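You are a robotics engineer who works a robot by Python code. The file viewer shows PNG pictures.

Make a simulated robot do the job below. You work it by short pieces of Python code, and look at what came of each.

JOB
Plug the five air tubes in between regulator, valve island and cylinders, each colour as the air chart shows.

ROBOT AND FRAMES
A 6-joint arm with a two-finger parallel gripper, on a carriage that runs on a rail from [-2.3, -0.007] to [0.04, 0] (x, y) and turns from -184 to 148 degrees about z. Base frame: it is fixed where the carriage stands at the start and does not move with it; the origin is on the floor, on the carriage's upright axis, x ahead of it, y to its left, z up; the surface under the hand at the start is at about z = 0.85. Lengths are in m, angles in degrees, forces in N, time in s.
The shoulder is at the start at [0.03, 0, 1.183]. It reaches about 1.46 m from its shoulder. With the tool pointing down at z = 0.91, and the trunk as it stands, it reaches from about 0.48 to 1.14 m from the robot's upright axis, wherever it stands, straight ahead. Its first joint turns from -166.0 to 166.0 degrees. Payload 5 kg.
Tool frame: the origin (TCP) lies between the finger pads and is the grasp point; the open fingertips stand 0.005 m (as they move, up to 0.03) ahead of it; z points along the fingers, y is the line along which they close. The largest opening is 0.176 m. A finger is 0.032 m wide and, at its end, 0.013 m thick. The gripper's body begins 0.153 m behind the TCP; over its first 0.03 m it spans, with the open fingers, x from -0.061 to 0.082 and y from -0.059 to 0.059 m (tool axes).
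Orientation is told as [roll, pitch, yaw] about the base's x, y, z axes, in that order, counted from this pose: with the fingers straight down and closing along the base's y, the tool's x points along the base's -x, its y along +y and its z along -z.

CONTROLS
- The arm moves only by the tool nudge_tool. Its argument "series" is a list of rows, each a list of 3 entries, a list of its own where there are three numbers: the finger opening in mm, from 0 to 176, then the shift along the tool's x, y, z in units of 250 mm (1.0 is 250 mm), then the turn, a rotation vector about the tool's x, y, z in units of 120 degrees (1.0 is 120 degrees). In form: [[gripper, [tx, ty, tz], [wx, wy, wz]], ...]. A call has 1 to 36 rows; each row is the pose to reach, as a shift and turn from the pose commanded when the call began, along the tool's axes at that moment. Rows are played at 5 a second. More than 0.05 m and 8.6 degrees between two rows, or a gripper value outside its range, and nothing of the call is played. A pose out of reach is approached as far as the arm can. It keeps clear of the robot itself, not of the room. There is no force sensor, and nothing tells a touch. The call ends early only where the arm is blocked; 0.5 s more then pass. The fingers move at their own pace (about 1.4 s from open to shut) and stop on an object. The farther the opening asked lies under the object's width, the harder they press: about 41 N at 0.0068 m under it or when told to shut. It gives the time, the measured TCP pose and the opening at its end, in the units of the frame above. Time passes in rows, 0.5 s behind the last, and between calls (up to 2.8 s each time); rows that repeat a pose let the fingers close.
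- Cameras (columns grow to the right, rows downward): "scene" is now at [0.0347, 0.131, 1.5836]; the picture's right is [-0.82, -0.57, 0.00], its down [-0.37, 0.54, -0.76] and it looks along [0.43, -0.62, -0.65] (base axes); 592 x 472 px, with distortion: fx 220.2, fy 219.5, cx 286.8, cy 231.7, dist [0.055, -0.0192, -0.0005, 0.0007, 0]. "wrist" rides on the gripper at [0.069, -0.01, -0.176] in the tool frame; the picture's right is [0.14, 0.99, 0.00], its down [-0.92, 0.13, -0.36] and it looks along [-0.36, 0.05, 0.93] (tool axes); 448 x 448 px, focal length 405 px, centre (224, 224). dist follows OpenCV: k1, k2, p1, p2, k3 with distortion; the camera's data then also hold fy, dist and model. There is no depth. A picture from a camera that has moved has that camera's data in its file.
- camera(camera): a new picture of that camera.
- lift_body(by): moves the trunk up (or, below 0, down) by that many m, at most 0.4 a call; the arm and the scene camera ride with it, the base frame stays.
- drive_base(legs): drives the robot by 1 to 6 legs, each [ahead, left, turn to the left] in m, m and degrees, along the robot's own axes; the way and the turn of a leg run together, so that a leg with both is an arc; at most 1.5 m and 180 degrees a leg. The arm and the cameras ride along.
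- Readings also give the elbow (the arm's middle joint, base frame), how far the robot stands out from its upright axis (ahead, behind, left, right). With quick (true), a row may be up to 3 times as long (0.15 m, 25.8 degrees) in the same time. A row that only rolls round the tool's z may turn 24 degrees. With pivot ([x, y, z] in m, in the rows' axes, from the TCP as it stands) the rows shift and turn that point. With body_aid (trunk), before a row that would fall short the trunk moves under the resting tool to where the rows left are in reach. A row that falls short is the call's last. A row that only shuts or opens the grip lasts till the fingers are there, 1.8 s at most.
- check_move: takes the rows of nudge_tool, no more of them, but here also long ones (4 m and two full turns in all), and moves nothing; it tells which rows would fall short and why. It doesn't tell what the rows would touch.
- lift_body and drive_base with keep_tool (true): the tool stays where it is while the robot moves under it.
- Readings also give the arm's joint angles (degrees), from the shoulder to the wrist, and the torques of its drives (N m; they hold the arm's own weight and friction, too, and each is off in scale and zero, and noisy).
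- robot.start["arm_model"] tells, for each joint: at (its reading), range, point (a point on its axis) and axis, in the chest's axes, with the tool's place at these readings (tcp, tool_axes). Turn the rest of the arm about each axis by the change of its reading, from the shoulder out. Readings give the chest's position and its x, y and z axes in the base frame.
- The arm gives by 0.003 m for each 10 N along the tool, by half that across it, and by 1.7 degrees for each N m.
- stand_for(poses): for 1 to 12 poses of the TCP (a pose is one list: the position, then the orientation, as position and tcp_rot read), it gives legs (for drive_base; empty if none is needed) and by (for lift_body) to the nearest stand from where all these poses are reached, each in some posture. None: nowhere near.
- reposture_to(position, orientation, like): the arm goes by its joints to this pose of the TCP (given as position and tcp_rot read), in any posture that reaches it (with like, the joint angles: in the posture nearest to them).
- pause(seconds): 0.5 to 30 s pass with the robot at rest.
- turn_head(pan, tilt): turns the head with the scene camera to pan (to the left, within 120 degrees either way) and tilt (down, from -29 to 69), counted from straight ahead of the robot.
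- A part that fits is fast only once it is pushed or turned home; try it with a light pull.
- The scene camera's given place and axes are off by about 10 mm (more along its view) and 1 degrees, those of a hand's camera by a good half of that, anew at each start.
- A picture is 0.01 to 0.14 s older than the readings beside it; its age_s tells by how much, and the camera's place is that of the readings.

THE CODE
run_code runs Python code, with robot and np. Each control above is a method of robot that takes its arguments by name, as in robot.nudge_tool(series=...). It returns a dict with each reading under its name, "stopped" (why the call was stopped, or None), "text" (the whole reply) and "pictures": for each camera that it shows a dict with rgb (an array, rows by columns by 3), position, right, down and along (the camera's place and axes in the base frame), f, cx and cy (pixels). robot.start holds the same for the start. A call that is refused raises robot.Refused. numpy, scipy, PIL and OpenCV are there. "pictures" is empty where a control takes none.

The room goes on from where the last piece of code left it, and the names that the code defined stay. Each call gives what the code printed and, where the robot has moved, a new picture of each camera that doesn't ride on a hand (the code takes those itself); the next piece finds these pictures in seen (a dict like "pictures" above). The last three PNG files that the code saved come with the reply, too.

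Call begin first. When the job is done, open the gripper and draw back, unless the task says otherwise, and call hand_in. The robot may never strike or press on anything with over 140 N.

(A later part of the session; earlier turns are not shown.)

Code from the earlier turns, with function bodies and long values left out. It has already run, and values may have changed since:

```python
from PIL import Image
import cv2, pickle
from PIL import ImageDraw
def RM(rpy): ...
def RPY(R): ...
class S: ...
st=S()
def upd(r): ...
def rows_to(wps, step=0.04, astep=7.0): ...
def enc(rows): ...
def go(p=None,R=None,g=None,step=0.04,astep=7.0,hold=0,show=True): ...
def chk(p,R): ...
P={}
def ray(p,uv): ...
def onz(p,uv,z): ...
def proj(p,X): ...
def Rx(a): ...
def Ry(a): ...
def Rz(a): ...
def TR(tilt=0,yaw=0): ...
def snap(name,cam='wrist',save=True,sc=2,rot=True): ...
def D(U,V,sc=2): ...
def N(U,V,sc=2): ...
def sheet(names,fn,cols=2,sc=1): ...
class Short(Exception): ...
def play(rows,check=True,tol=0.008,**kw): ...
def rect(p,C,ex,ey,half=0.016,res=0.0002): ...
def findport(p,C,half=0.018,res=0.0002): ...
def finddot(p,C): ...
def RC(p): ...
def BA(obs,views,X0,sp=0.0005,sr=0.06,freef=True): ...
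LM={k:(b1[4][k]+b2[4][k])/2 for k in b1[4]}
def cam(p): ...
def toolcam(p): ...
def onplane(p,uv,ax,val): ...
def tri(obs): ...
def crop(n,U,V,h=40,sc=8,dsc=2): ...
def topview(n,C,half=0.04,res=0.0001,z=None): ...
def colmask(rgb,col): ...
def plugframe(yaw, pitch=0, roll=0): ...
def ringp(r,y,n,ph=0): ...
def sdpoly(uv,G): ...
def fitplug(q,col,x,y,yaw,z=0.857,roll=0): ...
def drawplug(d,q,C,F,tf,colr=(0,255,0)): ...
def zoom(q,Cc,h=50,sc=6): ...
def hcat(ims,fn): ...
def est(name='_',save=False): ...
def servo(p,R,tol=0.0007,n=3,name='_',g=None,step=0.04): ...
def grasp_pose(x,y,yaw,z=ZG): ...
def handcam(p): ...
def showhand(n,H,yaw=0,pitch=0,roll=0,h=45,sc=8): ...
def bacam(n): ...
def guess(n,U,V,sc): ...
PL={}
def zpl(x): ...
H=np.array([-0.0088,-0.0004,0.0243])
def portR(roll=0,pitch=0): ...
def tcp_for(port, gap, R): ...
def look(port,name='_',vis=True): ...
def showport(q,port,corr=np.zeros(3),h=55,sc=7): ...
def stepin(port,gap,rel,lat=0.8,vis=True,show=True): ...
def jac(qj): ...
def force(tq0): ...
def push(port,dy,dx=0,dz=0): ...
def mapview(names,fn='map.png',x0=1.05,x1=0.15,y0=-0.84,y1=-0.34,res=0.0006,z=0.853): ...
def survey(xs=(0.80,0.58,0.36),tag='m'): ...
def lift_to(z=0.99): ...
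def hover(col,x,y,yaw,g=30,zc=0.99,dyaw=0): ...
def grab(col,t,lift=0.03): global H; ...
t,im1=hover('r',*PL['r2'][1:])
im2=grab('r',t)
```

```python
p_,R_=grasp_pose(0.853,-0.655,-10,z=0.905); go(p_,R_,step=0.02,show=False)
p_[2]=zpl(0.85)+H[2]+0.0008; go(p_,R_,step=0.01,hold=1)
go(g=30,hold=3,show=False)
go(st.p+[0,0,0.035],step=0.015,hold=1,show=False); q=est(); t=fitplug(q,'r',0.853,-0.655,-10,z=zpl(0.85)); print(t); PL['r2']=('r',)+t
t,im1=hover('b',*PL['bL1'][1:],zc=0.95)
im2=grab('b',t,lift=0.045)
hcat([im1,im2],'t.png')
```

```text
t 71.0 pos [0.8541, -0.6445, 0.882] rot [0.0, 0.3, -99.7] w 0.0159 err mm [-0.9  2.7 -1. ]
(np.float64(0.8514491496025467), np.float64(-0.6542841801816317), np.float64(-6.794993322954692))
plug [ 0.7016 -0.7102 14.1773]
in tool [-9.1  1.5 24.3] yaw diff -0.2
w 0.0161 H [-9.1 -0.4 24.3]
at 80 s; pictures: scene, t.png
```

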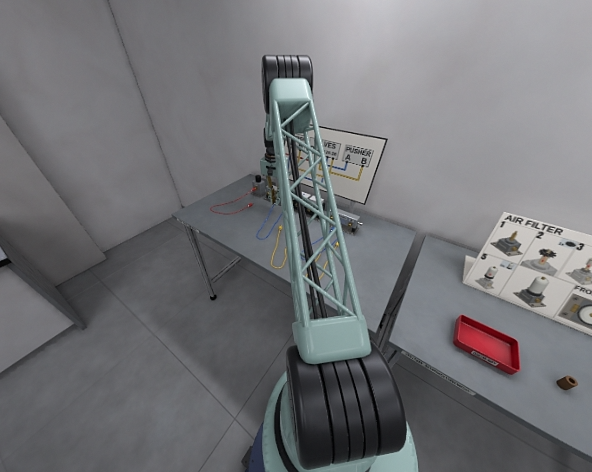

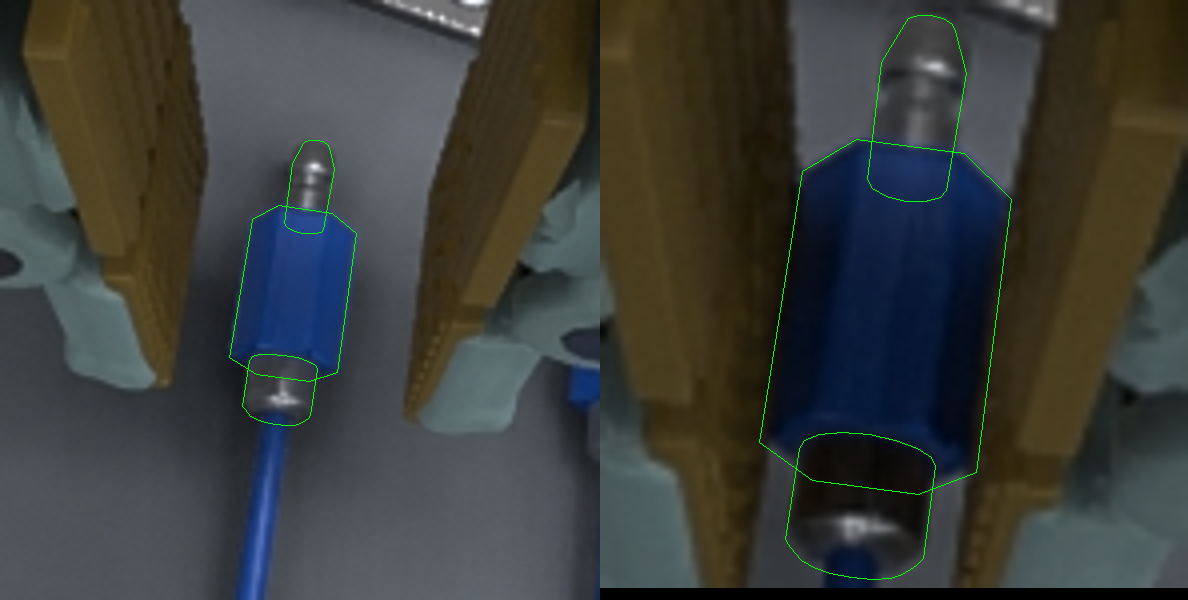

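```python
def approach(port,roll=0,zc=None):
    R=portR(roll); p1=tcp_for(port,0.022,R)
    if zc is not None:
        lift_to(zc); go([p1[0],p1[1],zc],R,step=0.025,astep=5,show=False)
    go(p1,R,step=0.02,astep=4,hold=1,show=False)
    q,rel,corr=look(port)
    d=-rel*0.7; d[1]=0.009-rel[1]; go(st.p+d,hold=1,show=False,step=0.007)
    q,rel,corr=look(port); tqs=[st.last['joint torques']]
    for i in range(4):
        d=-rel*0.7; d[1]=0.0045-rel[1]; go(st.p+d,hold=1,show=False,step=0.005)
        q,rel,corr=look(port); tqs.append(st.last['joint torques'])
        if np.hypot(rel[0],rel[2])<0.0009: break
    st.tq0=np.mean(tqs,0); st.rel=rel
    return showport(q,port,corr,45,6),np.hypot(rel[0],rel[2])<0.0012
def insert(port):
    ims=[]; rel=st.rel
    q,rel,F=push(port,rel[1]+0.002)
    ok=False
    for i in range(12):
        if -F[1]>9 and rel[1]>-0.006: print('MISS'); break
        if np.linalg.norm(F)>27: print('HIGH'); break
        q,rel,F=push(port,0.003 if -F[1]<15 else 0.002)
        if rel[1]<-0.0128 and -F[1]>18: ok=True; break
    ims.append(showport(q,port,h=35,sc=6))
    if not ok: return ims,False
    lag=(q['ep']-st.p)[1]; k=-F[1]/max(lag-0.0005,0.002)
    q,rel,F=push(port,-(lag-0.001))
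    for i in range(4):
        q,rel,F=push(port,-0.002)
        if F[1]>6 or rel[1]>-0.012: break
    ims.append(showport(q,port,h=35,sc=6)); ok=rel[1]<-0.0126 and F[1]>6
    q,rel,F=push(port,min(0.003,F[1]/2800))
    return ims,ok
def release(g=24,up=0.05):
    go(g=g,hold=3,show=False); q=est('rel')
    go(st.p-st.R[:,2]*up+[0,0.003,0],step=0.012,show=False)
im,ok=approach('SA',roll=8); ims=[im]
if ok:
    i2,ok=insert('SA'); ims+=i2; print('latched',ok)
hcat(ims,'t.png')
```

```text
tip-hole mm [ 0.1 22.2 -1.6] vis corr [-0.5 -0.5  0.2] 0.92 axis [-0.008  1.    -0.   ]
  tip-hole mm [-0.9  8.8 -0.4] vis corr [-1.2 -0.7  0.2] 0.92 axis [-0.009  1.     0.004]
  tip-hole mm [0.1 4.4 0.4] vis corr [ 0.3 -0.2  0.2] 0.92 axis [-0.008  1.     0.003]
  push 0.006430092228978166 tip [ 0.4 -1.4  1. ] lag [-0.5  0.4 -0.3] F [-0.1  0.3  0. ] w 0.0161
  push 0.003 tip [ 0.8 -3.2  0. ] lag [-0.   1.5 -1.2] F [-0.3 -3.1  1.9] w 0.0161
  push 0.003 tip [ 0.7 -4.9 -0.8] lag [-0.1  2.8 -1.9] F [ 0.2 -3.4  3.8] w 0.0161
  push 0.003 tip [ 0.1 -8.4 -0.4] lag [-0.7  2.2 -1.5] F [ 0.8 -5.1  2.2] w 0.0161
  push 0.003 tip [-0.1 -9.2 -0.7] lag [-0.8  4.4 -1.7] F [ 1.1 -8.5  2.5] w 0.0161
  push 0.003 tip [ -0.8 -10.3  -1.9] lag [-1.6  6.1 -2.7] F [  2.1 -13.1   2. ] w 0.0161
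  push 0.003 tip [  0.3 -14.6  -0.5] lag [-0.4  4.9 -1.3] F [  2.5 -11.8   3.8] w 0.0161
  push 0.003 tip [  0.3 -14.6  -0.5] lag [-0.4  7.8 -1.3] F [  3.1 -19.1   2.9] w 0.0161
  push -0.006805155903620964 tip [  0.1 -15.1  -0.6] lag [-0.8  0.8 -1.8] F [-1.2 -3.3  3.3] w 0.0161
  push -0.002 tip [  0.2 -14.6  -0.7] lag [-0.8 -0.5 -2. ] F [-2.1  2.2  4.5] w 0.0161
  push -0.002 tip [  0.2 -14.4  -0.8] lag [-0.7 -2.3 -2.2] F [-1.7  5.6  5. ] w 0.0161
  push -0.002 tip [  0.7 -14.1  -1.1] lag [-0.2 -3.9 -2.6] F [-3.1 10.   6.1] w 0.0161
  push 0.003 tip [  0.5 -13.6  -0.8] lag [-0.4 -0.7 -2.1] F [-1.   4.   4.1] w 0.0161
latched True
at 92 s; pictures: scene, t.png
```

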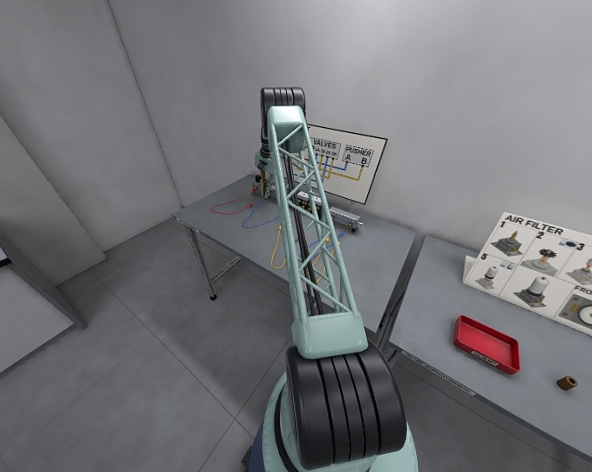

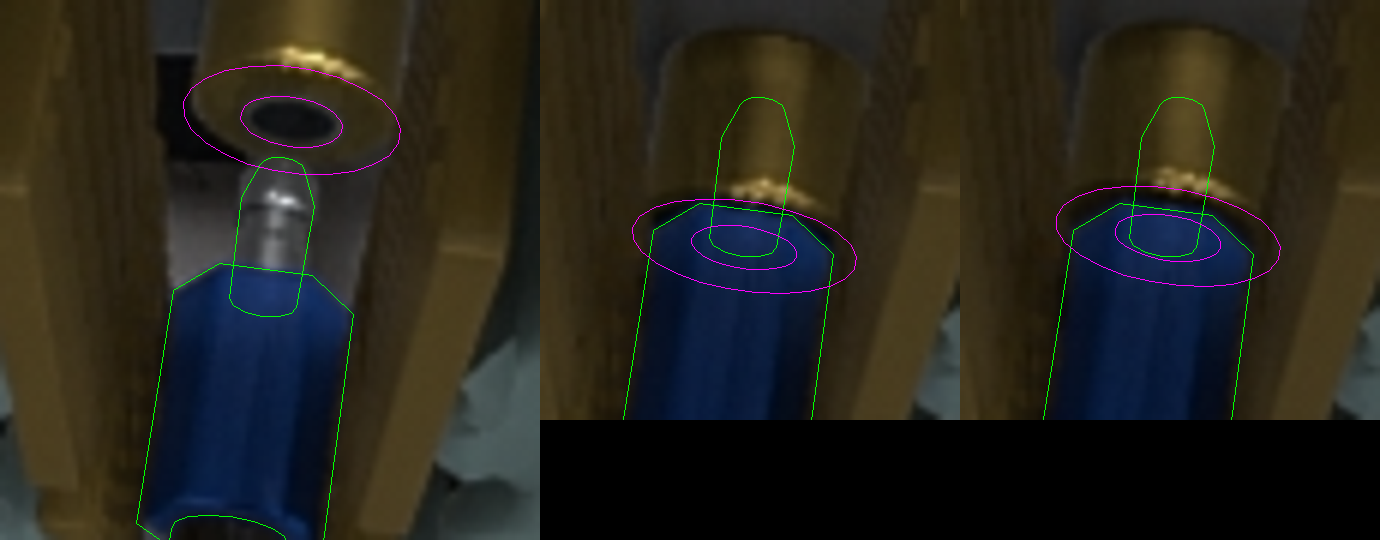

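```python
def reseat(port):
    for i in range(4):
        F=force(st.tq0)
        if F[1]<-3: break
        q,rel,F=push(port,0.002,dz=-np.clip(F[2],-5,5)*0.00015)
reseat('SA'); release()
for k in LM:
    if not k.startswith('dot'): pass
ZB=-0.0005
_look=look
def look(port,name='_',vis=True):
    q,rel,corr=_look(port,name,vis); rel=rel-np.array([0,0,ZB]); return q,rel,corr
survey((0.78,0.55))
```

```text
push 0.002 tip [  0.9 -14.   -1.3] lag [ 0.   0.9 -1.8] F [ 0.2 -2.8  1.8] w 0.0161
  push 0.002 tip [  0.5 -14.1  -1.2] lag [-0.2  2.8 -1.4] F [ 2.1 -7.2  1.8] w 0.0161
at 100 s; pictures: scene, map.png
```

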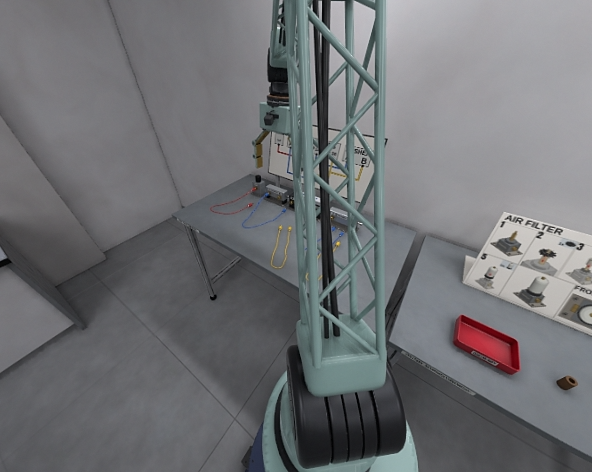

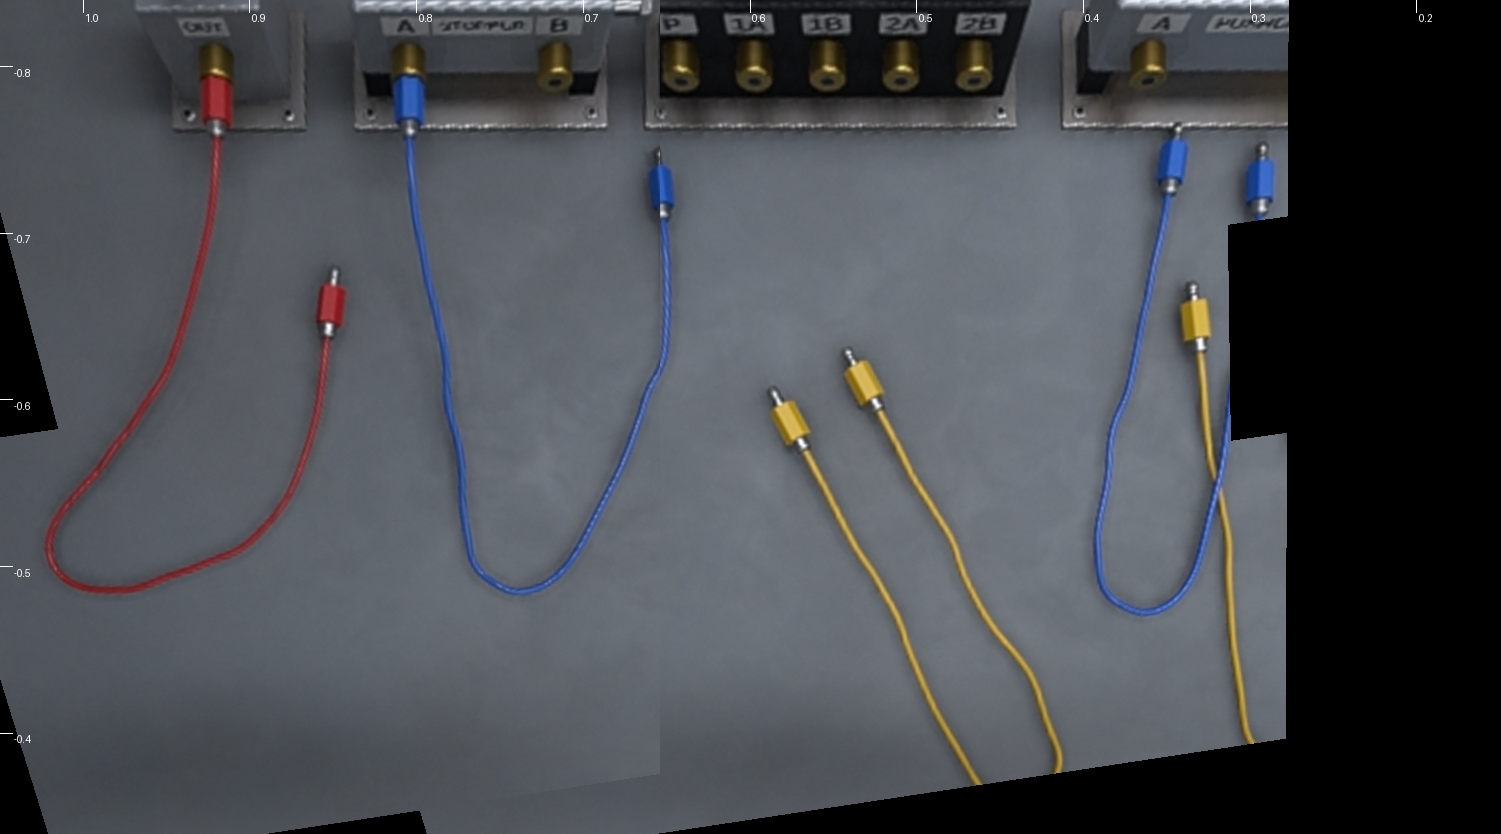

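```python
t,im1=hover('y',*PL['yL2'][1:])
im2=grab('y',t,lift=0.045)
hcat([im1,im2],'t.png')
```

```text
plug [ 0.5313 -0.6085 28.2447]
in tool [-7.9  0.5 24. ] yaw diff -0.4
w 0.0159 H [-7.9 -0.4 24. ]
at 106 s; pictures: scene, t.png
```

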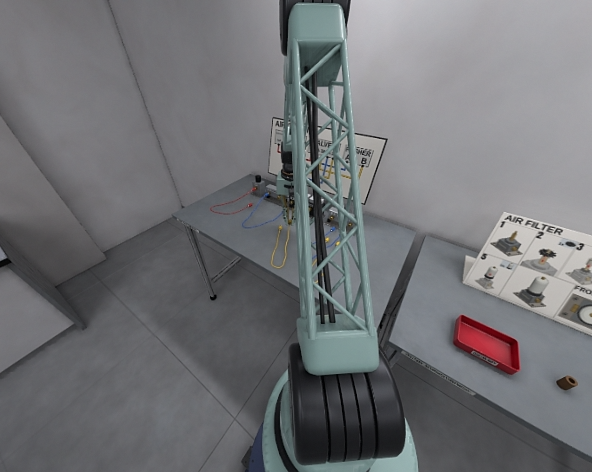

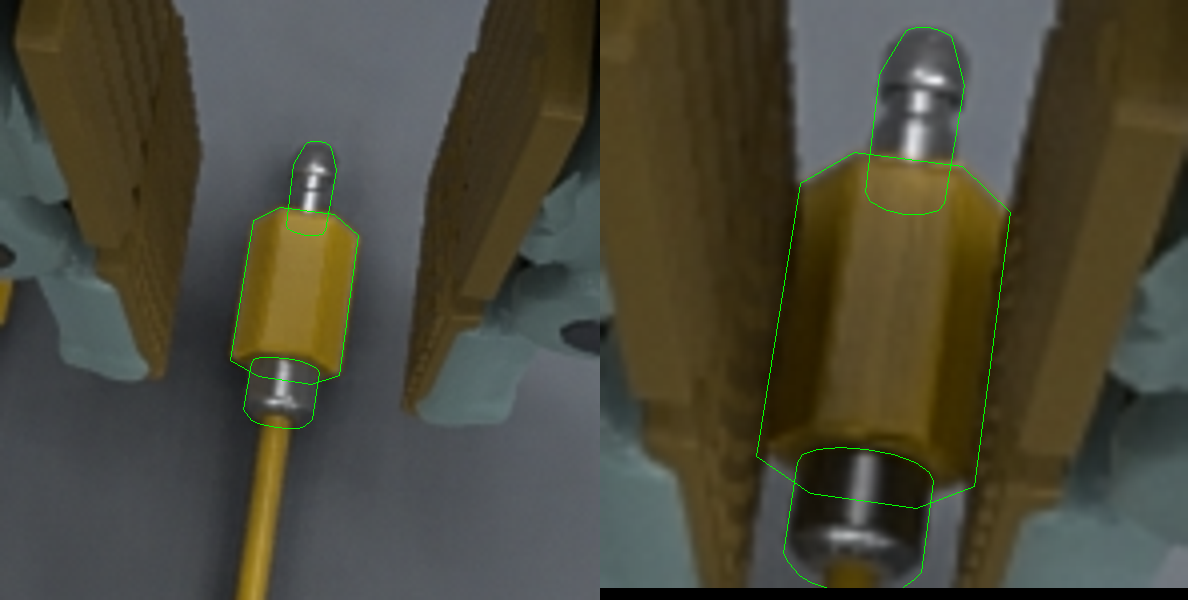

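```python
def plug(port,roll=0,zc=None):
    im,ok=approach(port,roll=roll,zc=zc); ims=[im]
    if ok:
        i2,ok=insert(port); ims+=i2; print('latched',ok)
        if ok: reseat(port); release()
    hcat(ims,'ins.png'); return ok
if plug('2B'): survey((0.65,0.42))
```

```text
tip-hole mm [-0.8 21.6 -1. ] vis corr [ 0.4  0.2 -0.1] 0.93 axis [-0.011  1.    -0.002]
  tip-hole mm [-0.4  7.6 -1.6] vis corr [-1.2 -0.4  0.2] 0.94 axis [-0.011  1.    -0.001]
  tip-hole mm [ 0.4  4.5 -1.3] vis corr [ 0.2 -0.8  0.5] 0.93 axis [-0.011  1.     0.002]
  push 0.006522489998634804 tip [-0.1 -1.7 -0.1] lag [-1.2 -1.4 -1.3] F [-0.   0.2 -0. ] w 0.0159
  push 0.003 tip [ 0.1 -2.1 -0.2] lag [-0.9  1.2 -1.3] F [ 0.9 -1.6 -1.1] w 0.0159
  push 0.003 tip [-0.4 -7.2 -0.1] lag [-1.4 -0.9 -1.2] F [ 1.4 -3.  -2.4] w 0.0159
  push 0.003 tip [ 0.1 -7.5  0.3] lag [-1.   1.6 -0.6] F [-0.1 -6.  -1. ] w 0.0159
  push 0.003 tip [ -0.4 -10.   -0.8] lag [-1.3  2.1 -1.6] F [  2.1 -11.6  -3.8] w 0.0159
  push 0.003 tip [ -0.  -14.2   0.6] lag [-1.   0.9 -0.3] F [ 1.2 -9.7 -2.7] w 0.0159
  push 0.003 tip [ -0.4 -14.    0.1] lag [-1.4  3.9 -0.5] F [  1.4 -18.3  -2.8] w 0.0159
  push -0.002865786411248129 tip [ -0.4 -14.5   0.5] lag [-1.2  0.8 -0.4] F [  0.4 -11.   -2.1] w 0.0159
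  push -0.002 tip [  0.2 -14.6  -0.1] lag [-0.8 -1.3 -1.2] F [ 0.  -3.  -1.1] w 0.0159
  push -0.002 tip [ -0.3 -14.3   0.4] lag [-1.4 -2.7 -1. ] F [ 0.6  2.9 -0.7] w 0.0159
  push -0.002 tip [ -0.4 -14.2   0.3] lag [-1.4 -4.6 -1. ] F [2.1 7.3 1.7] w 0.0159
  push 0.0026010833521909727 tip [ -0.1 -14.   -0.3] lag [-1.  -2.  -1.4] F [ 3.1  1.9 -0.7] w 0.0159
latched True
  push 0.002 tip [ -0.1 -14.4   1. ] lag [-1.1 -0.4 -0.2] F [ 1.8 -2.2 -0.3] w 0.0159
  push 0.002 tip [  0.3 -13.7   0.1] lag [-0.7  2.1 -0.9] F [  1.9 -10.4  -2.3] w 0.0159
at 124 s; pictures: scene, ins.png, map.png
```

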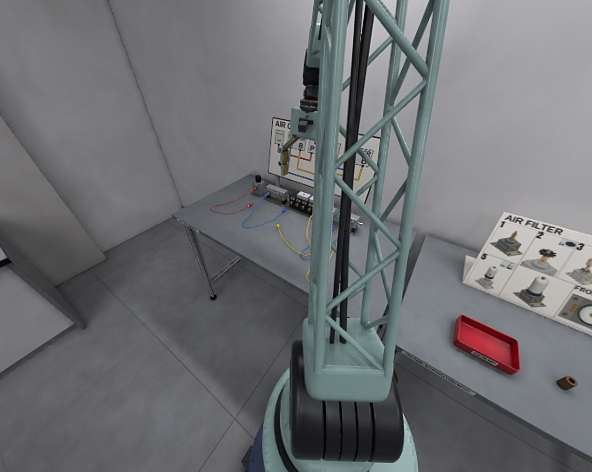

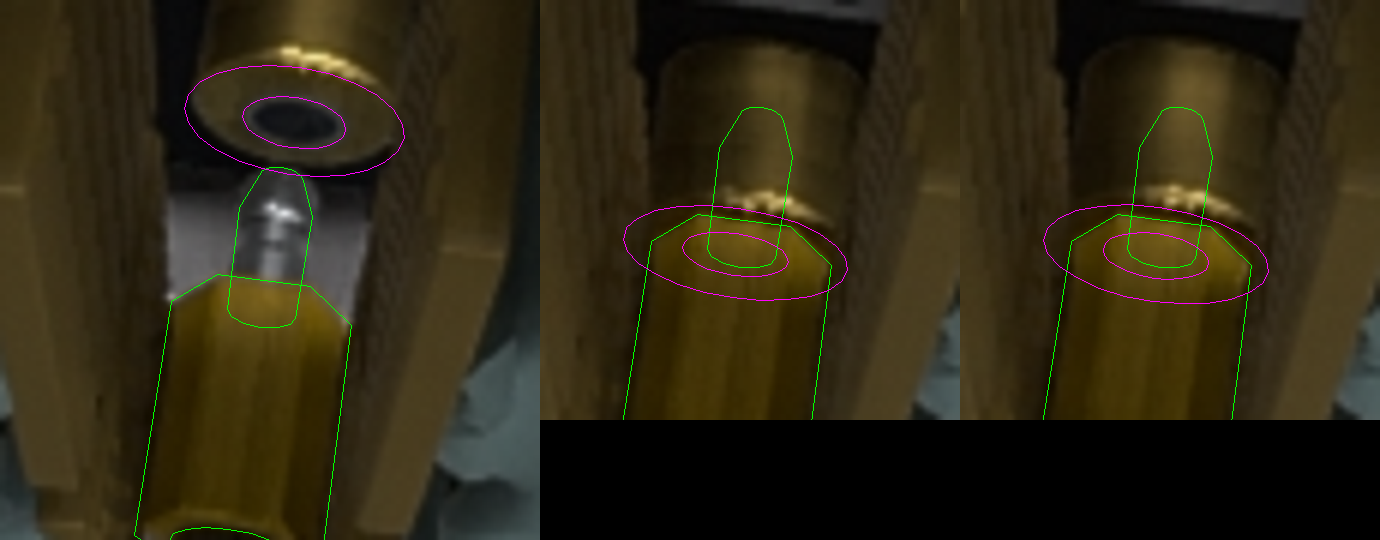

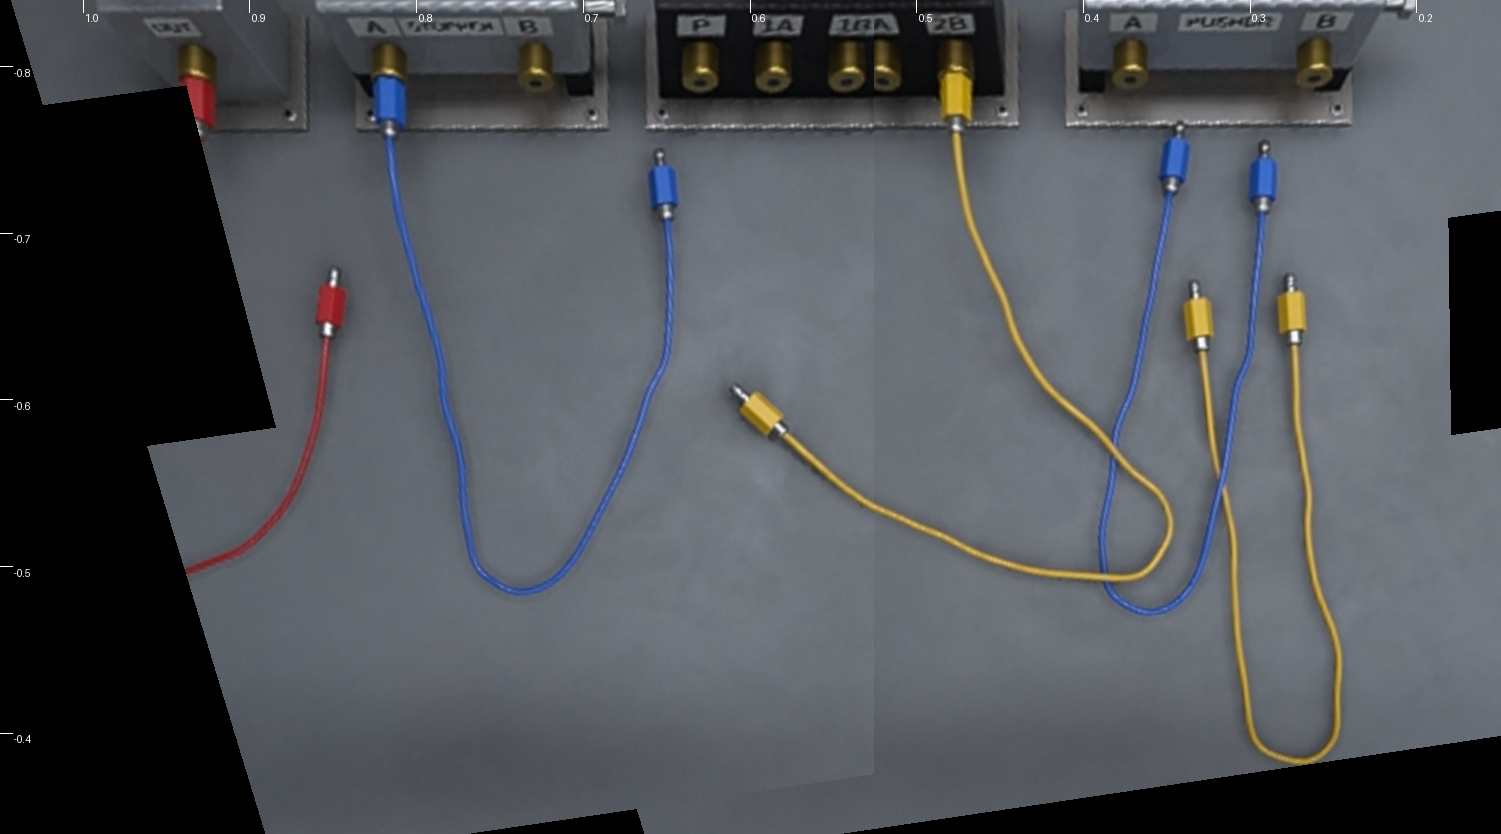

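```python
def frommap(U,V): return 1.05-U*0.0006,-0.84+V*0.0006
x,y=frommap(760,413); t=fitplug(cam(P['m0.65']),'y',x,y,46,z=zpl(x)); print(t)
t,im1=hover('y',*t)
im2=grab('y',t,lift=0.045)
hcat([im1,im2],'t.png')
```

```text
(np.float64(0.5938110360895605), np.float64(-0.5908683097355417), np.float64(47.105791959984465))
plug [ 0.5943 -0.5914 46.8656]
in tool [-8.4  0.8 24. ] yaw diff -1.3
w 0.0159 H [-8.4 -0.4 24. ]
at 131 s; pictures: scene, t.png
```

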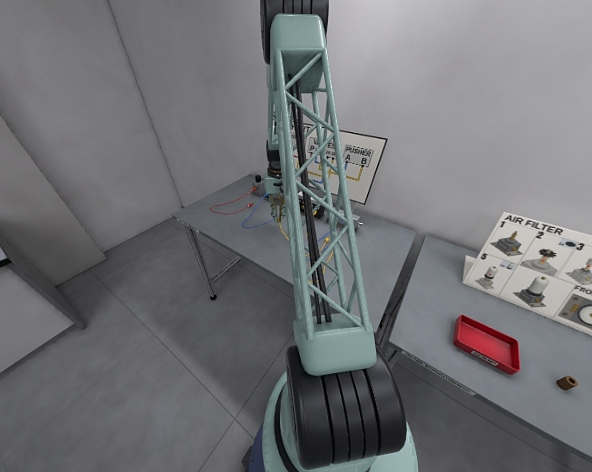

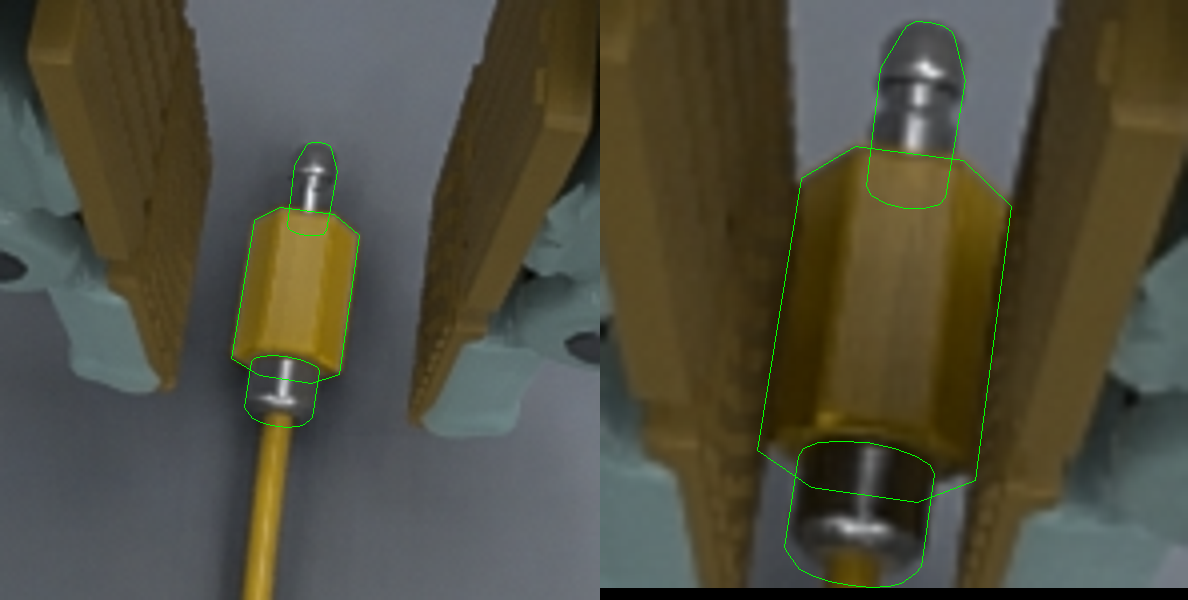

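```python
ZB=-0.0002
def insert(port):
    ims=[]; rel=st.rel
    q,rel,F=push(port,rel[1]+0.002)
    ok=False
    for i in range(12):
        if -F[1]>9 and rel[1]>-0.006: print('MISS'); break
        if np.linalg.norm(F)>29: print('HIGH'); break
        q,rel,F=push(port,0.003 if -F[1]<15 else 0.002)
        if rel[1]<-0.0128 and -F[1]>17: ok=True; break
    ims.append(showport(q,port,h=35,sc=6))
    if not ok: return ims,False
    q,rel,F=push(port,F[1]/3300)
    for i in range(5):
        q,rel,F=push(port,-0.002)
        if F[1]>6 or rel[1]>-0.012: break
    ims.append(showport(q,port,h=35,sc=6)); ok=rel[1]<-0.0126 and F[1]>6
    q,rel,F=push(port,min(0.003,F[1]/2800))
    return ims,ok
if plug('SB'): survey((0.72,0.45))
```

```text
tip-hole mm [-0.8 21.7 -0.6] vis corr [-0.4 -0.  -0. ] 0.94 axis [-0.007  1.     0.004]
  tip-hole mm [ 0.5  9.5 -0.4] vis corr [ 0.  -0.3  0.2] 0.93 axis [-0.007  1.     0.006]
  tip-hole mm [-0.5  4.1  0.5] vis corr [ 0.2  0.3 -0.2] 0.95 axis [-0.005  1.     0.004]
  tip-hole mm [-0.3  3.8 -1.6] vis corr [ 0.8 -0.6  0.3] 0.93 axis [-0.005  1.     0.005]
  tip-hole mm [-0.3  6.2  1.2] vis corr [-0.4 -0.4  0.2] 0.93 axis [-0.006  1.     0.003]
  tip-hole mm [-0.1  3.8 -0.4] vis corr [-1.2 -0.1  0. ] 0.93 axis [-0.007  1.     0.003]
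  push 0.005808931687616757 tip [ 0.6 -1.8 -0.4] lag [-0.6  0.2 -0.2] F [ 0.2 -0.9 -0.4] w 0.0161
  push 0.003 tip [ 0.4 -4.1  1. ] lag [-0.8  0.9  1.3] F [-0.6 -2.8 -1.6] w 0.0161
  push 0.003 tip [-0.1 -6.7  1.1] lag [-1.2  1.3  1.5] F [ 0.5 -4.1 -1.5] w 0.0161
  push 0.003 tip [ 0.7 -7.6  0.1] lag [-0.3  3.3  0.4] F [ 1.1 -8.5 -2.2] w 0.0161
  push 0.003 tip [-0.5 -9.8  0.4] lag [-1.5  4.1  0.8] F [  1.4 -12.4  -4.9] w 0.0161
  push 0.003 tip [  0.5 -12.7  -0.2] lag [-0.5  4.2  0.2] F [  1.4 -10.3  -4.7] w 0.0161
  push 0.003 tip [  0.5 -13.6   0.1] lag [-0.5  6.1  0.7] F [  3.1 -16.5  -3.9] w 0.0161
  push 0.002 tip [  0.6 -13.3   0. ] lag [-0.4  8.4  0.6] F [  2.1 -21.8  -3.7] w 0.0161
  push -0.006597667669598023 tip [  0.2 -13.5  -0.6] lag [-1.   1.8 -0.3] F [-2.4 -7.5 -1.5] w 0.0161
  push -0.002 tip [  0.3 -13.8  -0.3] lag [-1.  -0.4 -0.1] F [-2.7 -2.6 -1.1] w 0.0161
  push -0.002 tip [  0.  -13.3  -0.4] lag [-1.1 -1.8 -0.3] F [-1.2  2.2 -0.8] w 0.0161
  push -0.002 tip [ -0.3 -13.2   0.3] lag [-1.5 -3.5  0.2] F [-1.9  8.7  0.7] w 0.0161
  push 0.003 tip [ -0.4 -13.2   0.3] lag [-1.6 -0.6  0.3] F [-0.5  3.1 -1.7] w 0.0161
latched True
  push 0.002 tip [  0.6 -12.8  -0.3] lag [-0.5  1.6 -0.4] F [ 1.7 -3.6 -2.7] w 0.0161
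at 152 s; pictures: scene, ins.png, map.png
```

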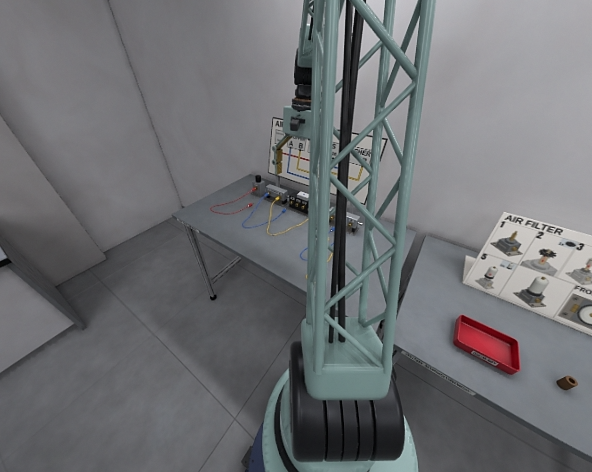

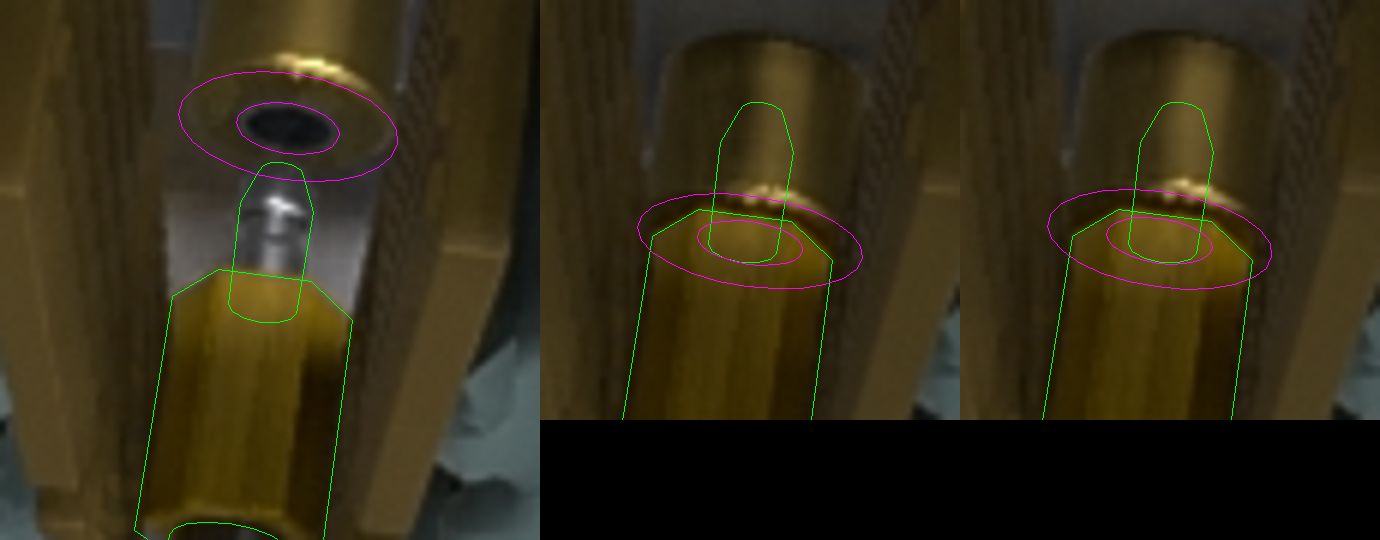

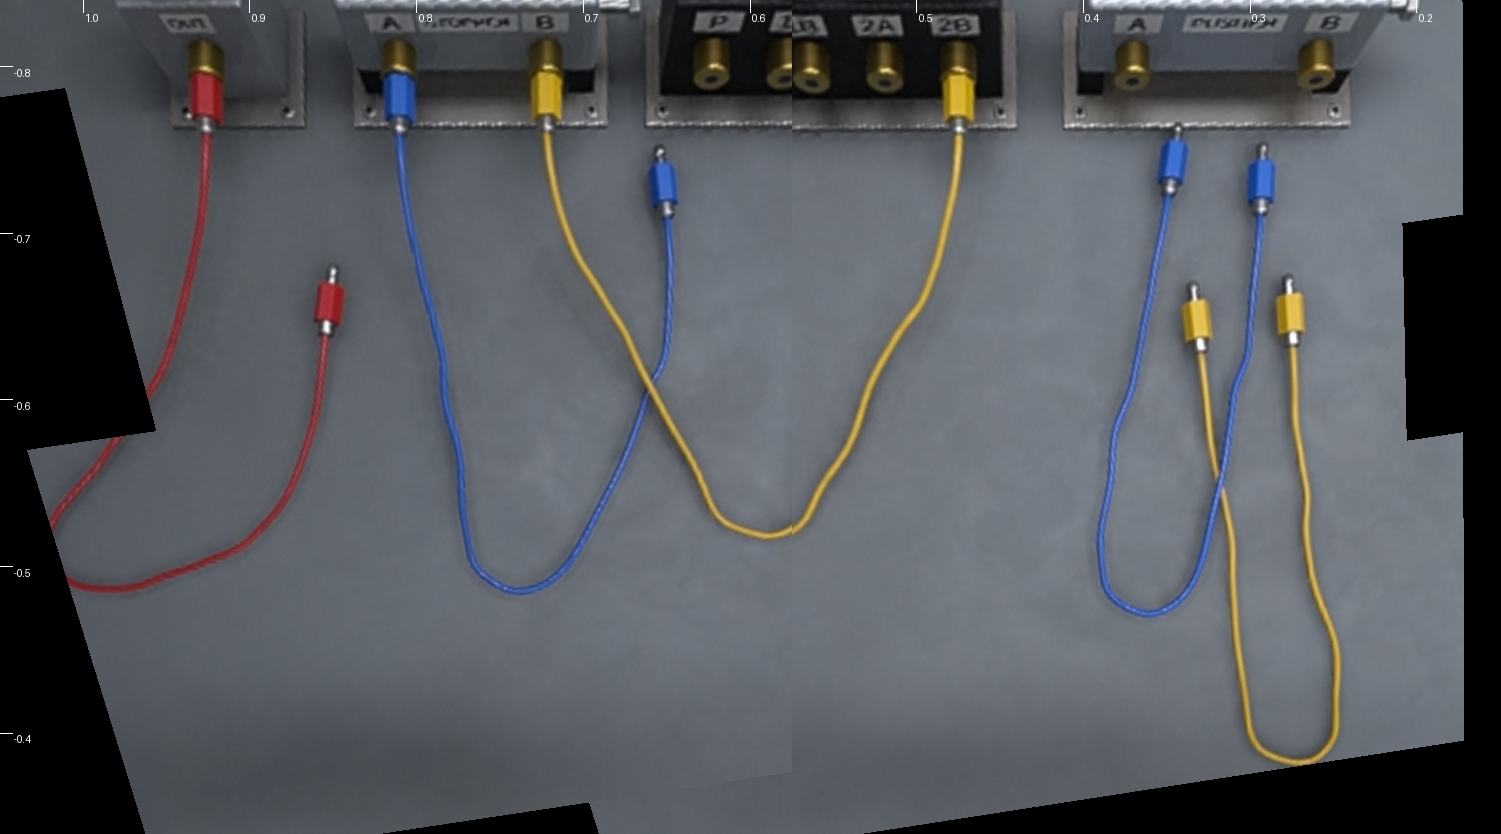

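```python
x,y=frommap(664,186); t=fitplug(cam(P['m0.72']),'b',x,y,8,z=zpl(x)); print(t)
t,im1=hover('b',*t)
im2=grab('b',t,lift=0.03)
hcat([im1,im2],'t.png')
```

```text
(np.float64(0.6528701648628127), np.float64(-0.7260871831704045), np.float64(6.0125168350264255))
plug [ 0.6533 -0.7253  6.4996]
in tool [-6.8 -0.6 23.9] yaw diff -0.1
in tool [-8.  -0.1 25.8] yaw diff -0.0
w 0.0161 H [-8.  -0.4 25.8]
at 160 s; pictures: scene, t.png
```

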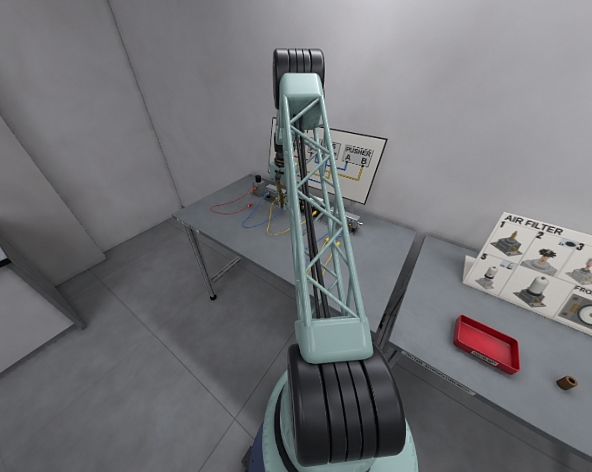

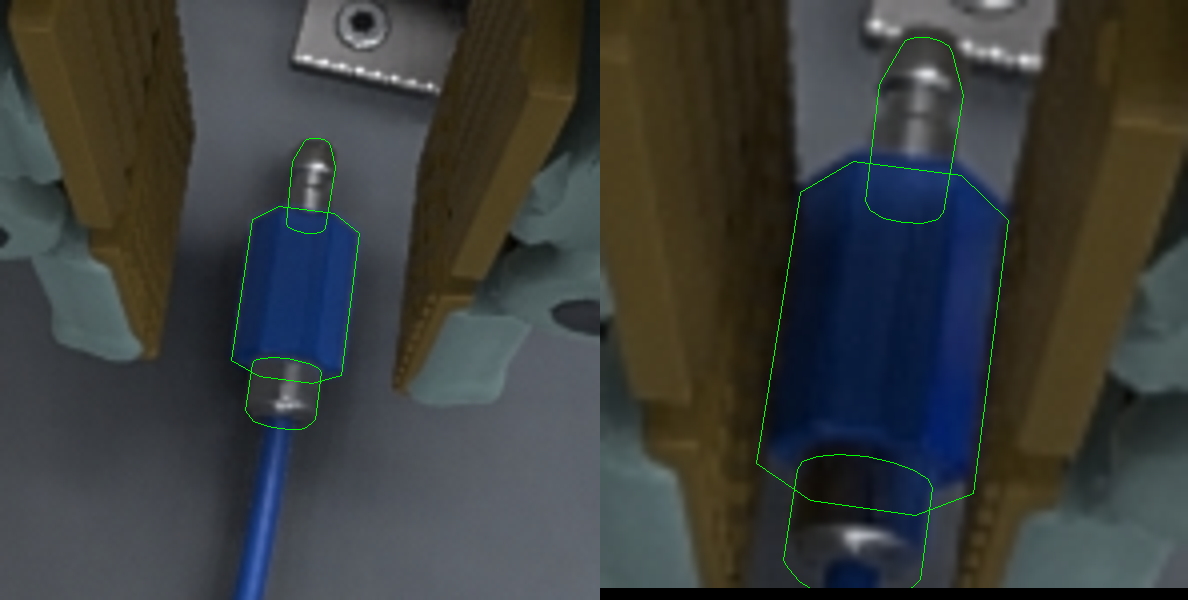

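```python
for n in ('gr','gc','gl'): print(n,P[n]['ep'],P[n]['tp'],RPY(P[n]['eR']),P[n]['age_s'])
hcat([showhand(n,H,h=45,sc=6) for n in ('gr','gc','gl')],'t.png')
```

```text
gr [ 0.6525923  -0.71671268  0.88358262] [ 0.6539 -0.7158  0.8826] [  0.12494141   0.20787661 -83.29257943] 0.023
gc [ 0.65309399 -0.71665676  0.88338757] [ 0.6542 -0.7163  0.8832] [  0.21120221   0.21681518 -83.29966166] 0.042
gl [ 0.65144085 -0.71455874  0.91250685] [ 0.6514 -0.7145  0.9128] [  0.23159251   0.20378764 -83.35996001] 0.029
at 160 s; pictures: t.png
```

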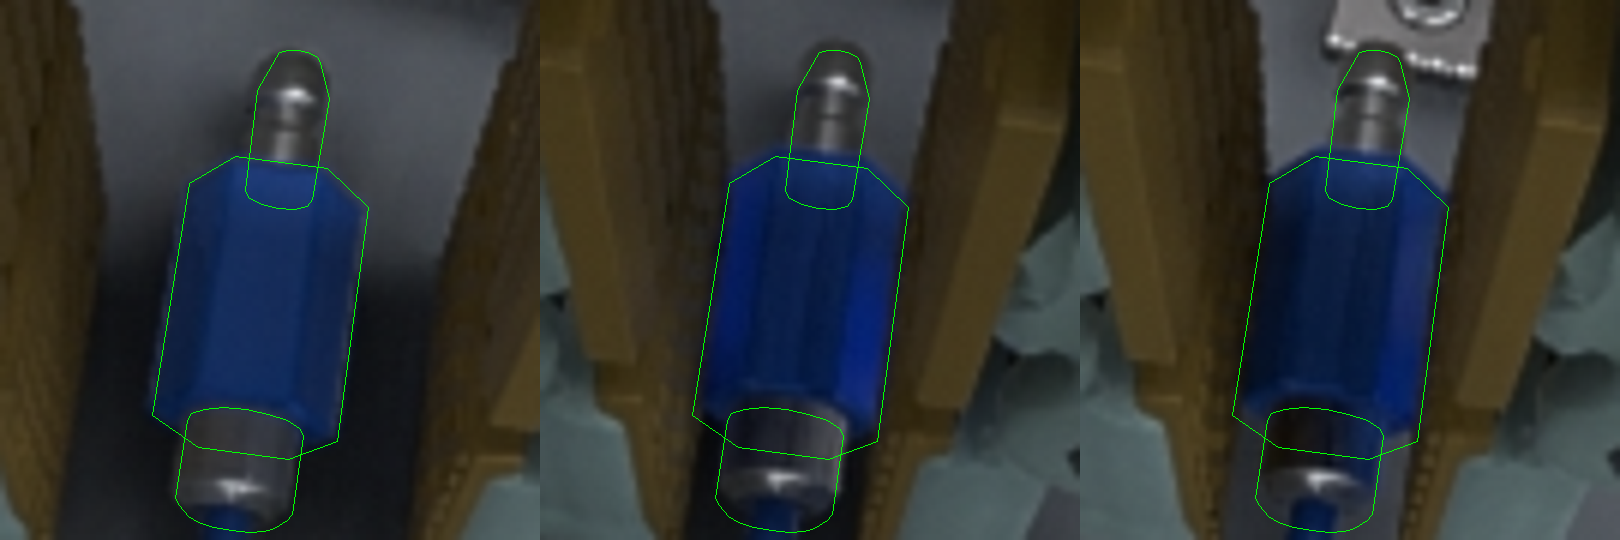

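```python
H=np.array([-0.0088,-0.0004,0.0253])
go(st.p+[0,0.012,0.014],step=0.012,show=False)
if plug('2A'): survey((0.72,0.45))
```

```text
tip-hole mm [-0.9 19.  -0.8] vis corr [ 1.  -0.6  0.4] 0.93 axis [-0.008  1.     0.006]
  tip-hole mm [ 0.5 10.2 -0.5] vis corr [ 0.2 -0.2  0.1] 0.93 axis [-0.008  1.    -0.   ]
  tip-hole mm [-0.2  5.1 -0.3] vis corr [ 0.4 -0.2  0.1] 0.94 axis [-0.007  1.    -0.001]
  push 0.007073589576086168 tip [-0.4 -0.2 -1.3] lag [-0.9  0.5 -1.8] F [-0.  -0.1  0.3] w 0.0161
  push 0.003 tip [ 0.2 -3.9 -1.8] lag [-0.2 -0.2 -2.3] F [-0.3 -1.   2.2] w 0.0161
  push 0.003 tip [-0.5 -6.4 -1.5] lag [-0.8  0.2 -2. ] F [ 1.1 -5.2  0.2] w 0.0161
  push 0.003 tip [ 0.2 -8.7 -1.5] lag [-0.2  1.  -1.8] F [ 0.9 -5.9 -0.1] w 0.0161
  push 0.003 tip [-0.  -9.7 -2.1] lag [-0.3  2.9 -2.4] F [  2.1 -10.3  -1.7] w 0.0161
  push 0.003 tip [ -0.1 -10.4  -1.8] lag [-0.4  5.  -1.9] F [  1.5 -13.6   0.2] w 0.0161
  push 0.003 tip [ -0.4 -14.8  -2. ] lag [-0.8  3.5 -2.1] F [  0.2 -13.4   0.9] w 0.0161
  push 0.003 tip [ -0.3 -14.9  -2. ] lag [-0.7  6.5 -2. ] F [  0.9 -21.6  -2.4] w 0.0161
  push -0.006541119904084915 tip [ -0.4 -15.3  -1.7] lag [-0.9 -0.2 -2.1] F [-1.5 -3.7  2. ] w 0.0161
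  push -0.002 tip [ -0.1 -14.6  -2.1] lag [-0.5 -1.5 -2.6] F [-0.7  0.1  3.6] w 0.0161
  push -0.002 tip [  0.2 -15.3  -1.5] lag [-0.4 -3.9 -2.3] F [-1.   5.4  5.1] w 0.0161
  push -0.002 tip [ -0.2 -13.8  -1.6] lag [-0.7 -4.4 -2.4] F [-1.2  9.8  5.9] w 0.0161
  push 0.003 tip [  0.3 -14.3  -1.8] lag [-0.2 -2.1 -2.4] F [-0.8  2.8  3.4] w 0.0161
latched True
  push 0.002 tip [ -0.  -14.3  -1.9] lag [-0.6 -0.3 -1.7] F [-0.3 -4.2  1.8] w 0.0161
at 180 s; pictures: scene, ins.png, map.png
```

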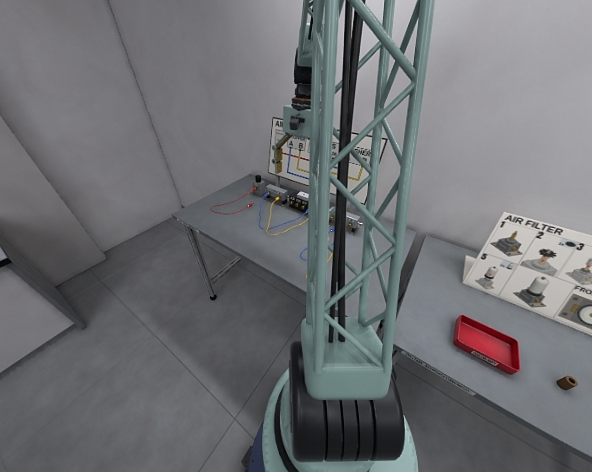

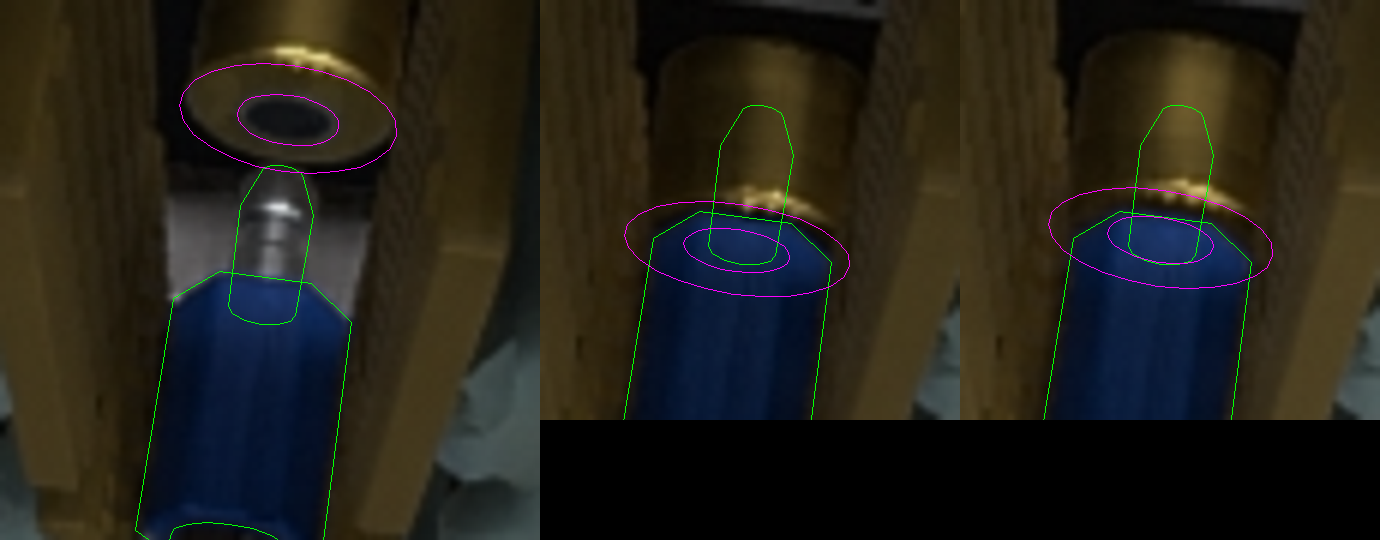

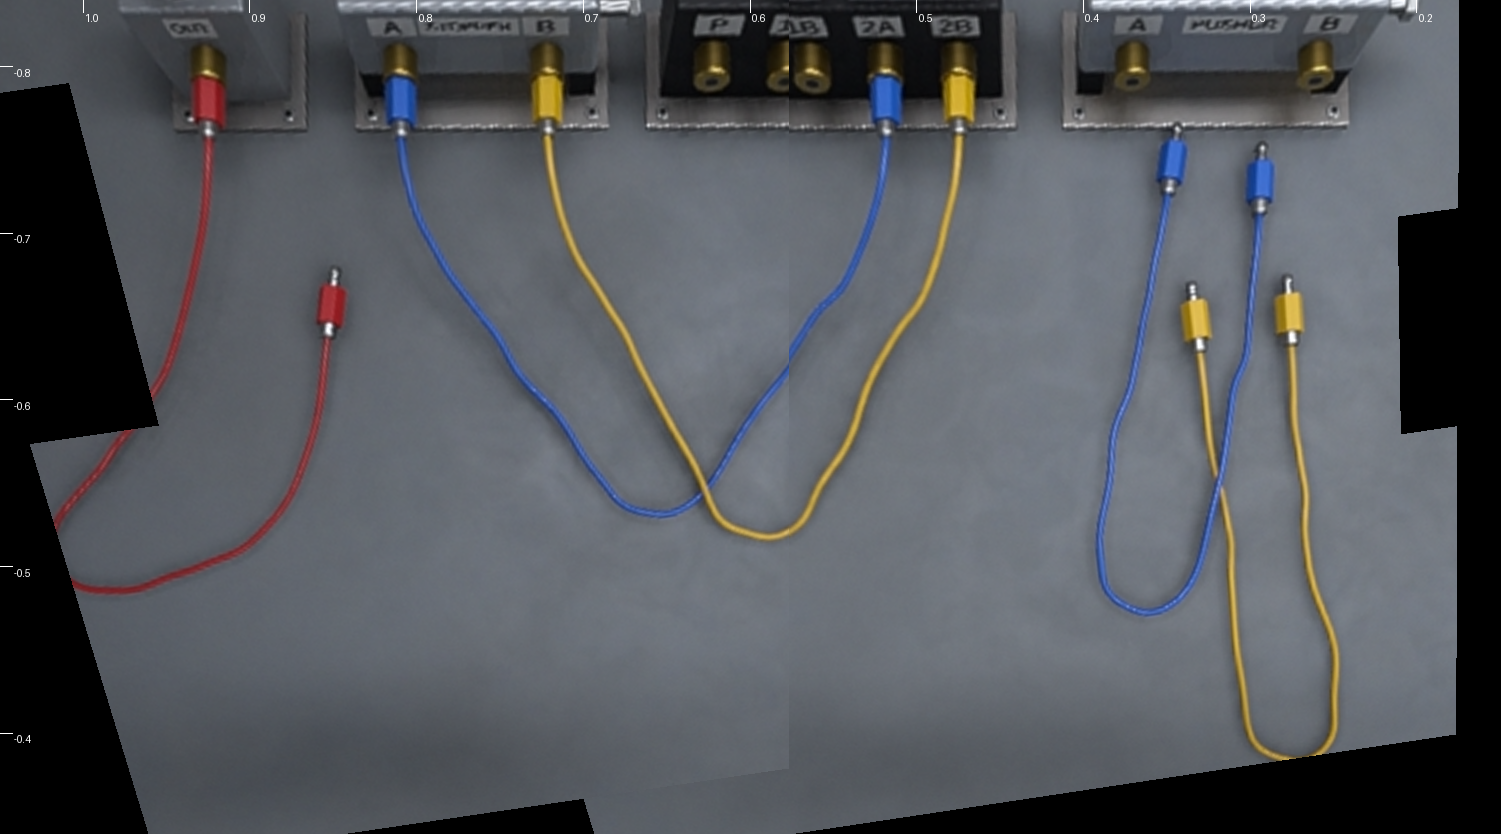

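```python
def grab(col,t,lift=0.03):
    global H
    z=zpl(t[0]); p_,R_=grasp_pose(*t,z=z+0.0244)
    go(p_,R_,step=0.012,hold=3,show=False)
    for i in range(3):
        q=est('gr'); t=fitplug(q,col,*t,z=z); C=np.array([t[0],t[1],z]); h=q['eR'].T@(C-q['ep'])
        print('in tool',np.round(h*1000,1),'yaw diff',round(t[2]-(RPY(q['eR'])[2]+90),1))
        e=h-np.array([-0.0088,-0.0004,0.0244])
        if abs(e[0])<0.0014 and abs(e[1])<0.0025 and -0.0012<e[2]<0.0010 or i==2: break
        go(st.p+0.8*q['eR']@e,hold=3,show=False)
    go(g=0,hold=2,show=False); est('gc')
    H=np.array([h[0],-0.0004,h[2]])
    go(st.p+[0,0,lift],step=0.012,hold=1,show=False); est('gl'); print('w',st.w,'H',np.round(H*1000,1))
    return showhand('gl',H,h=42,sc=7)
t,im1=hover('r',*PL['r2'][1:])
im2=grab('r',t,lift=0.045)
hcat([im1,im2],'t.png')
```

```text
plug [ 0.8507 -0.654  -6.6835]
in tool [-8.9  1.6 24.9] yaw diff -0.4
w 0.016 H [-8.9 -0.4 24.9]
at 189 s; pictures: scene, t.png
```

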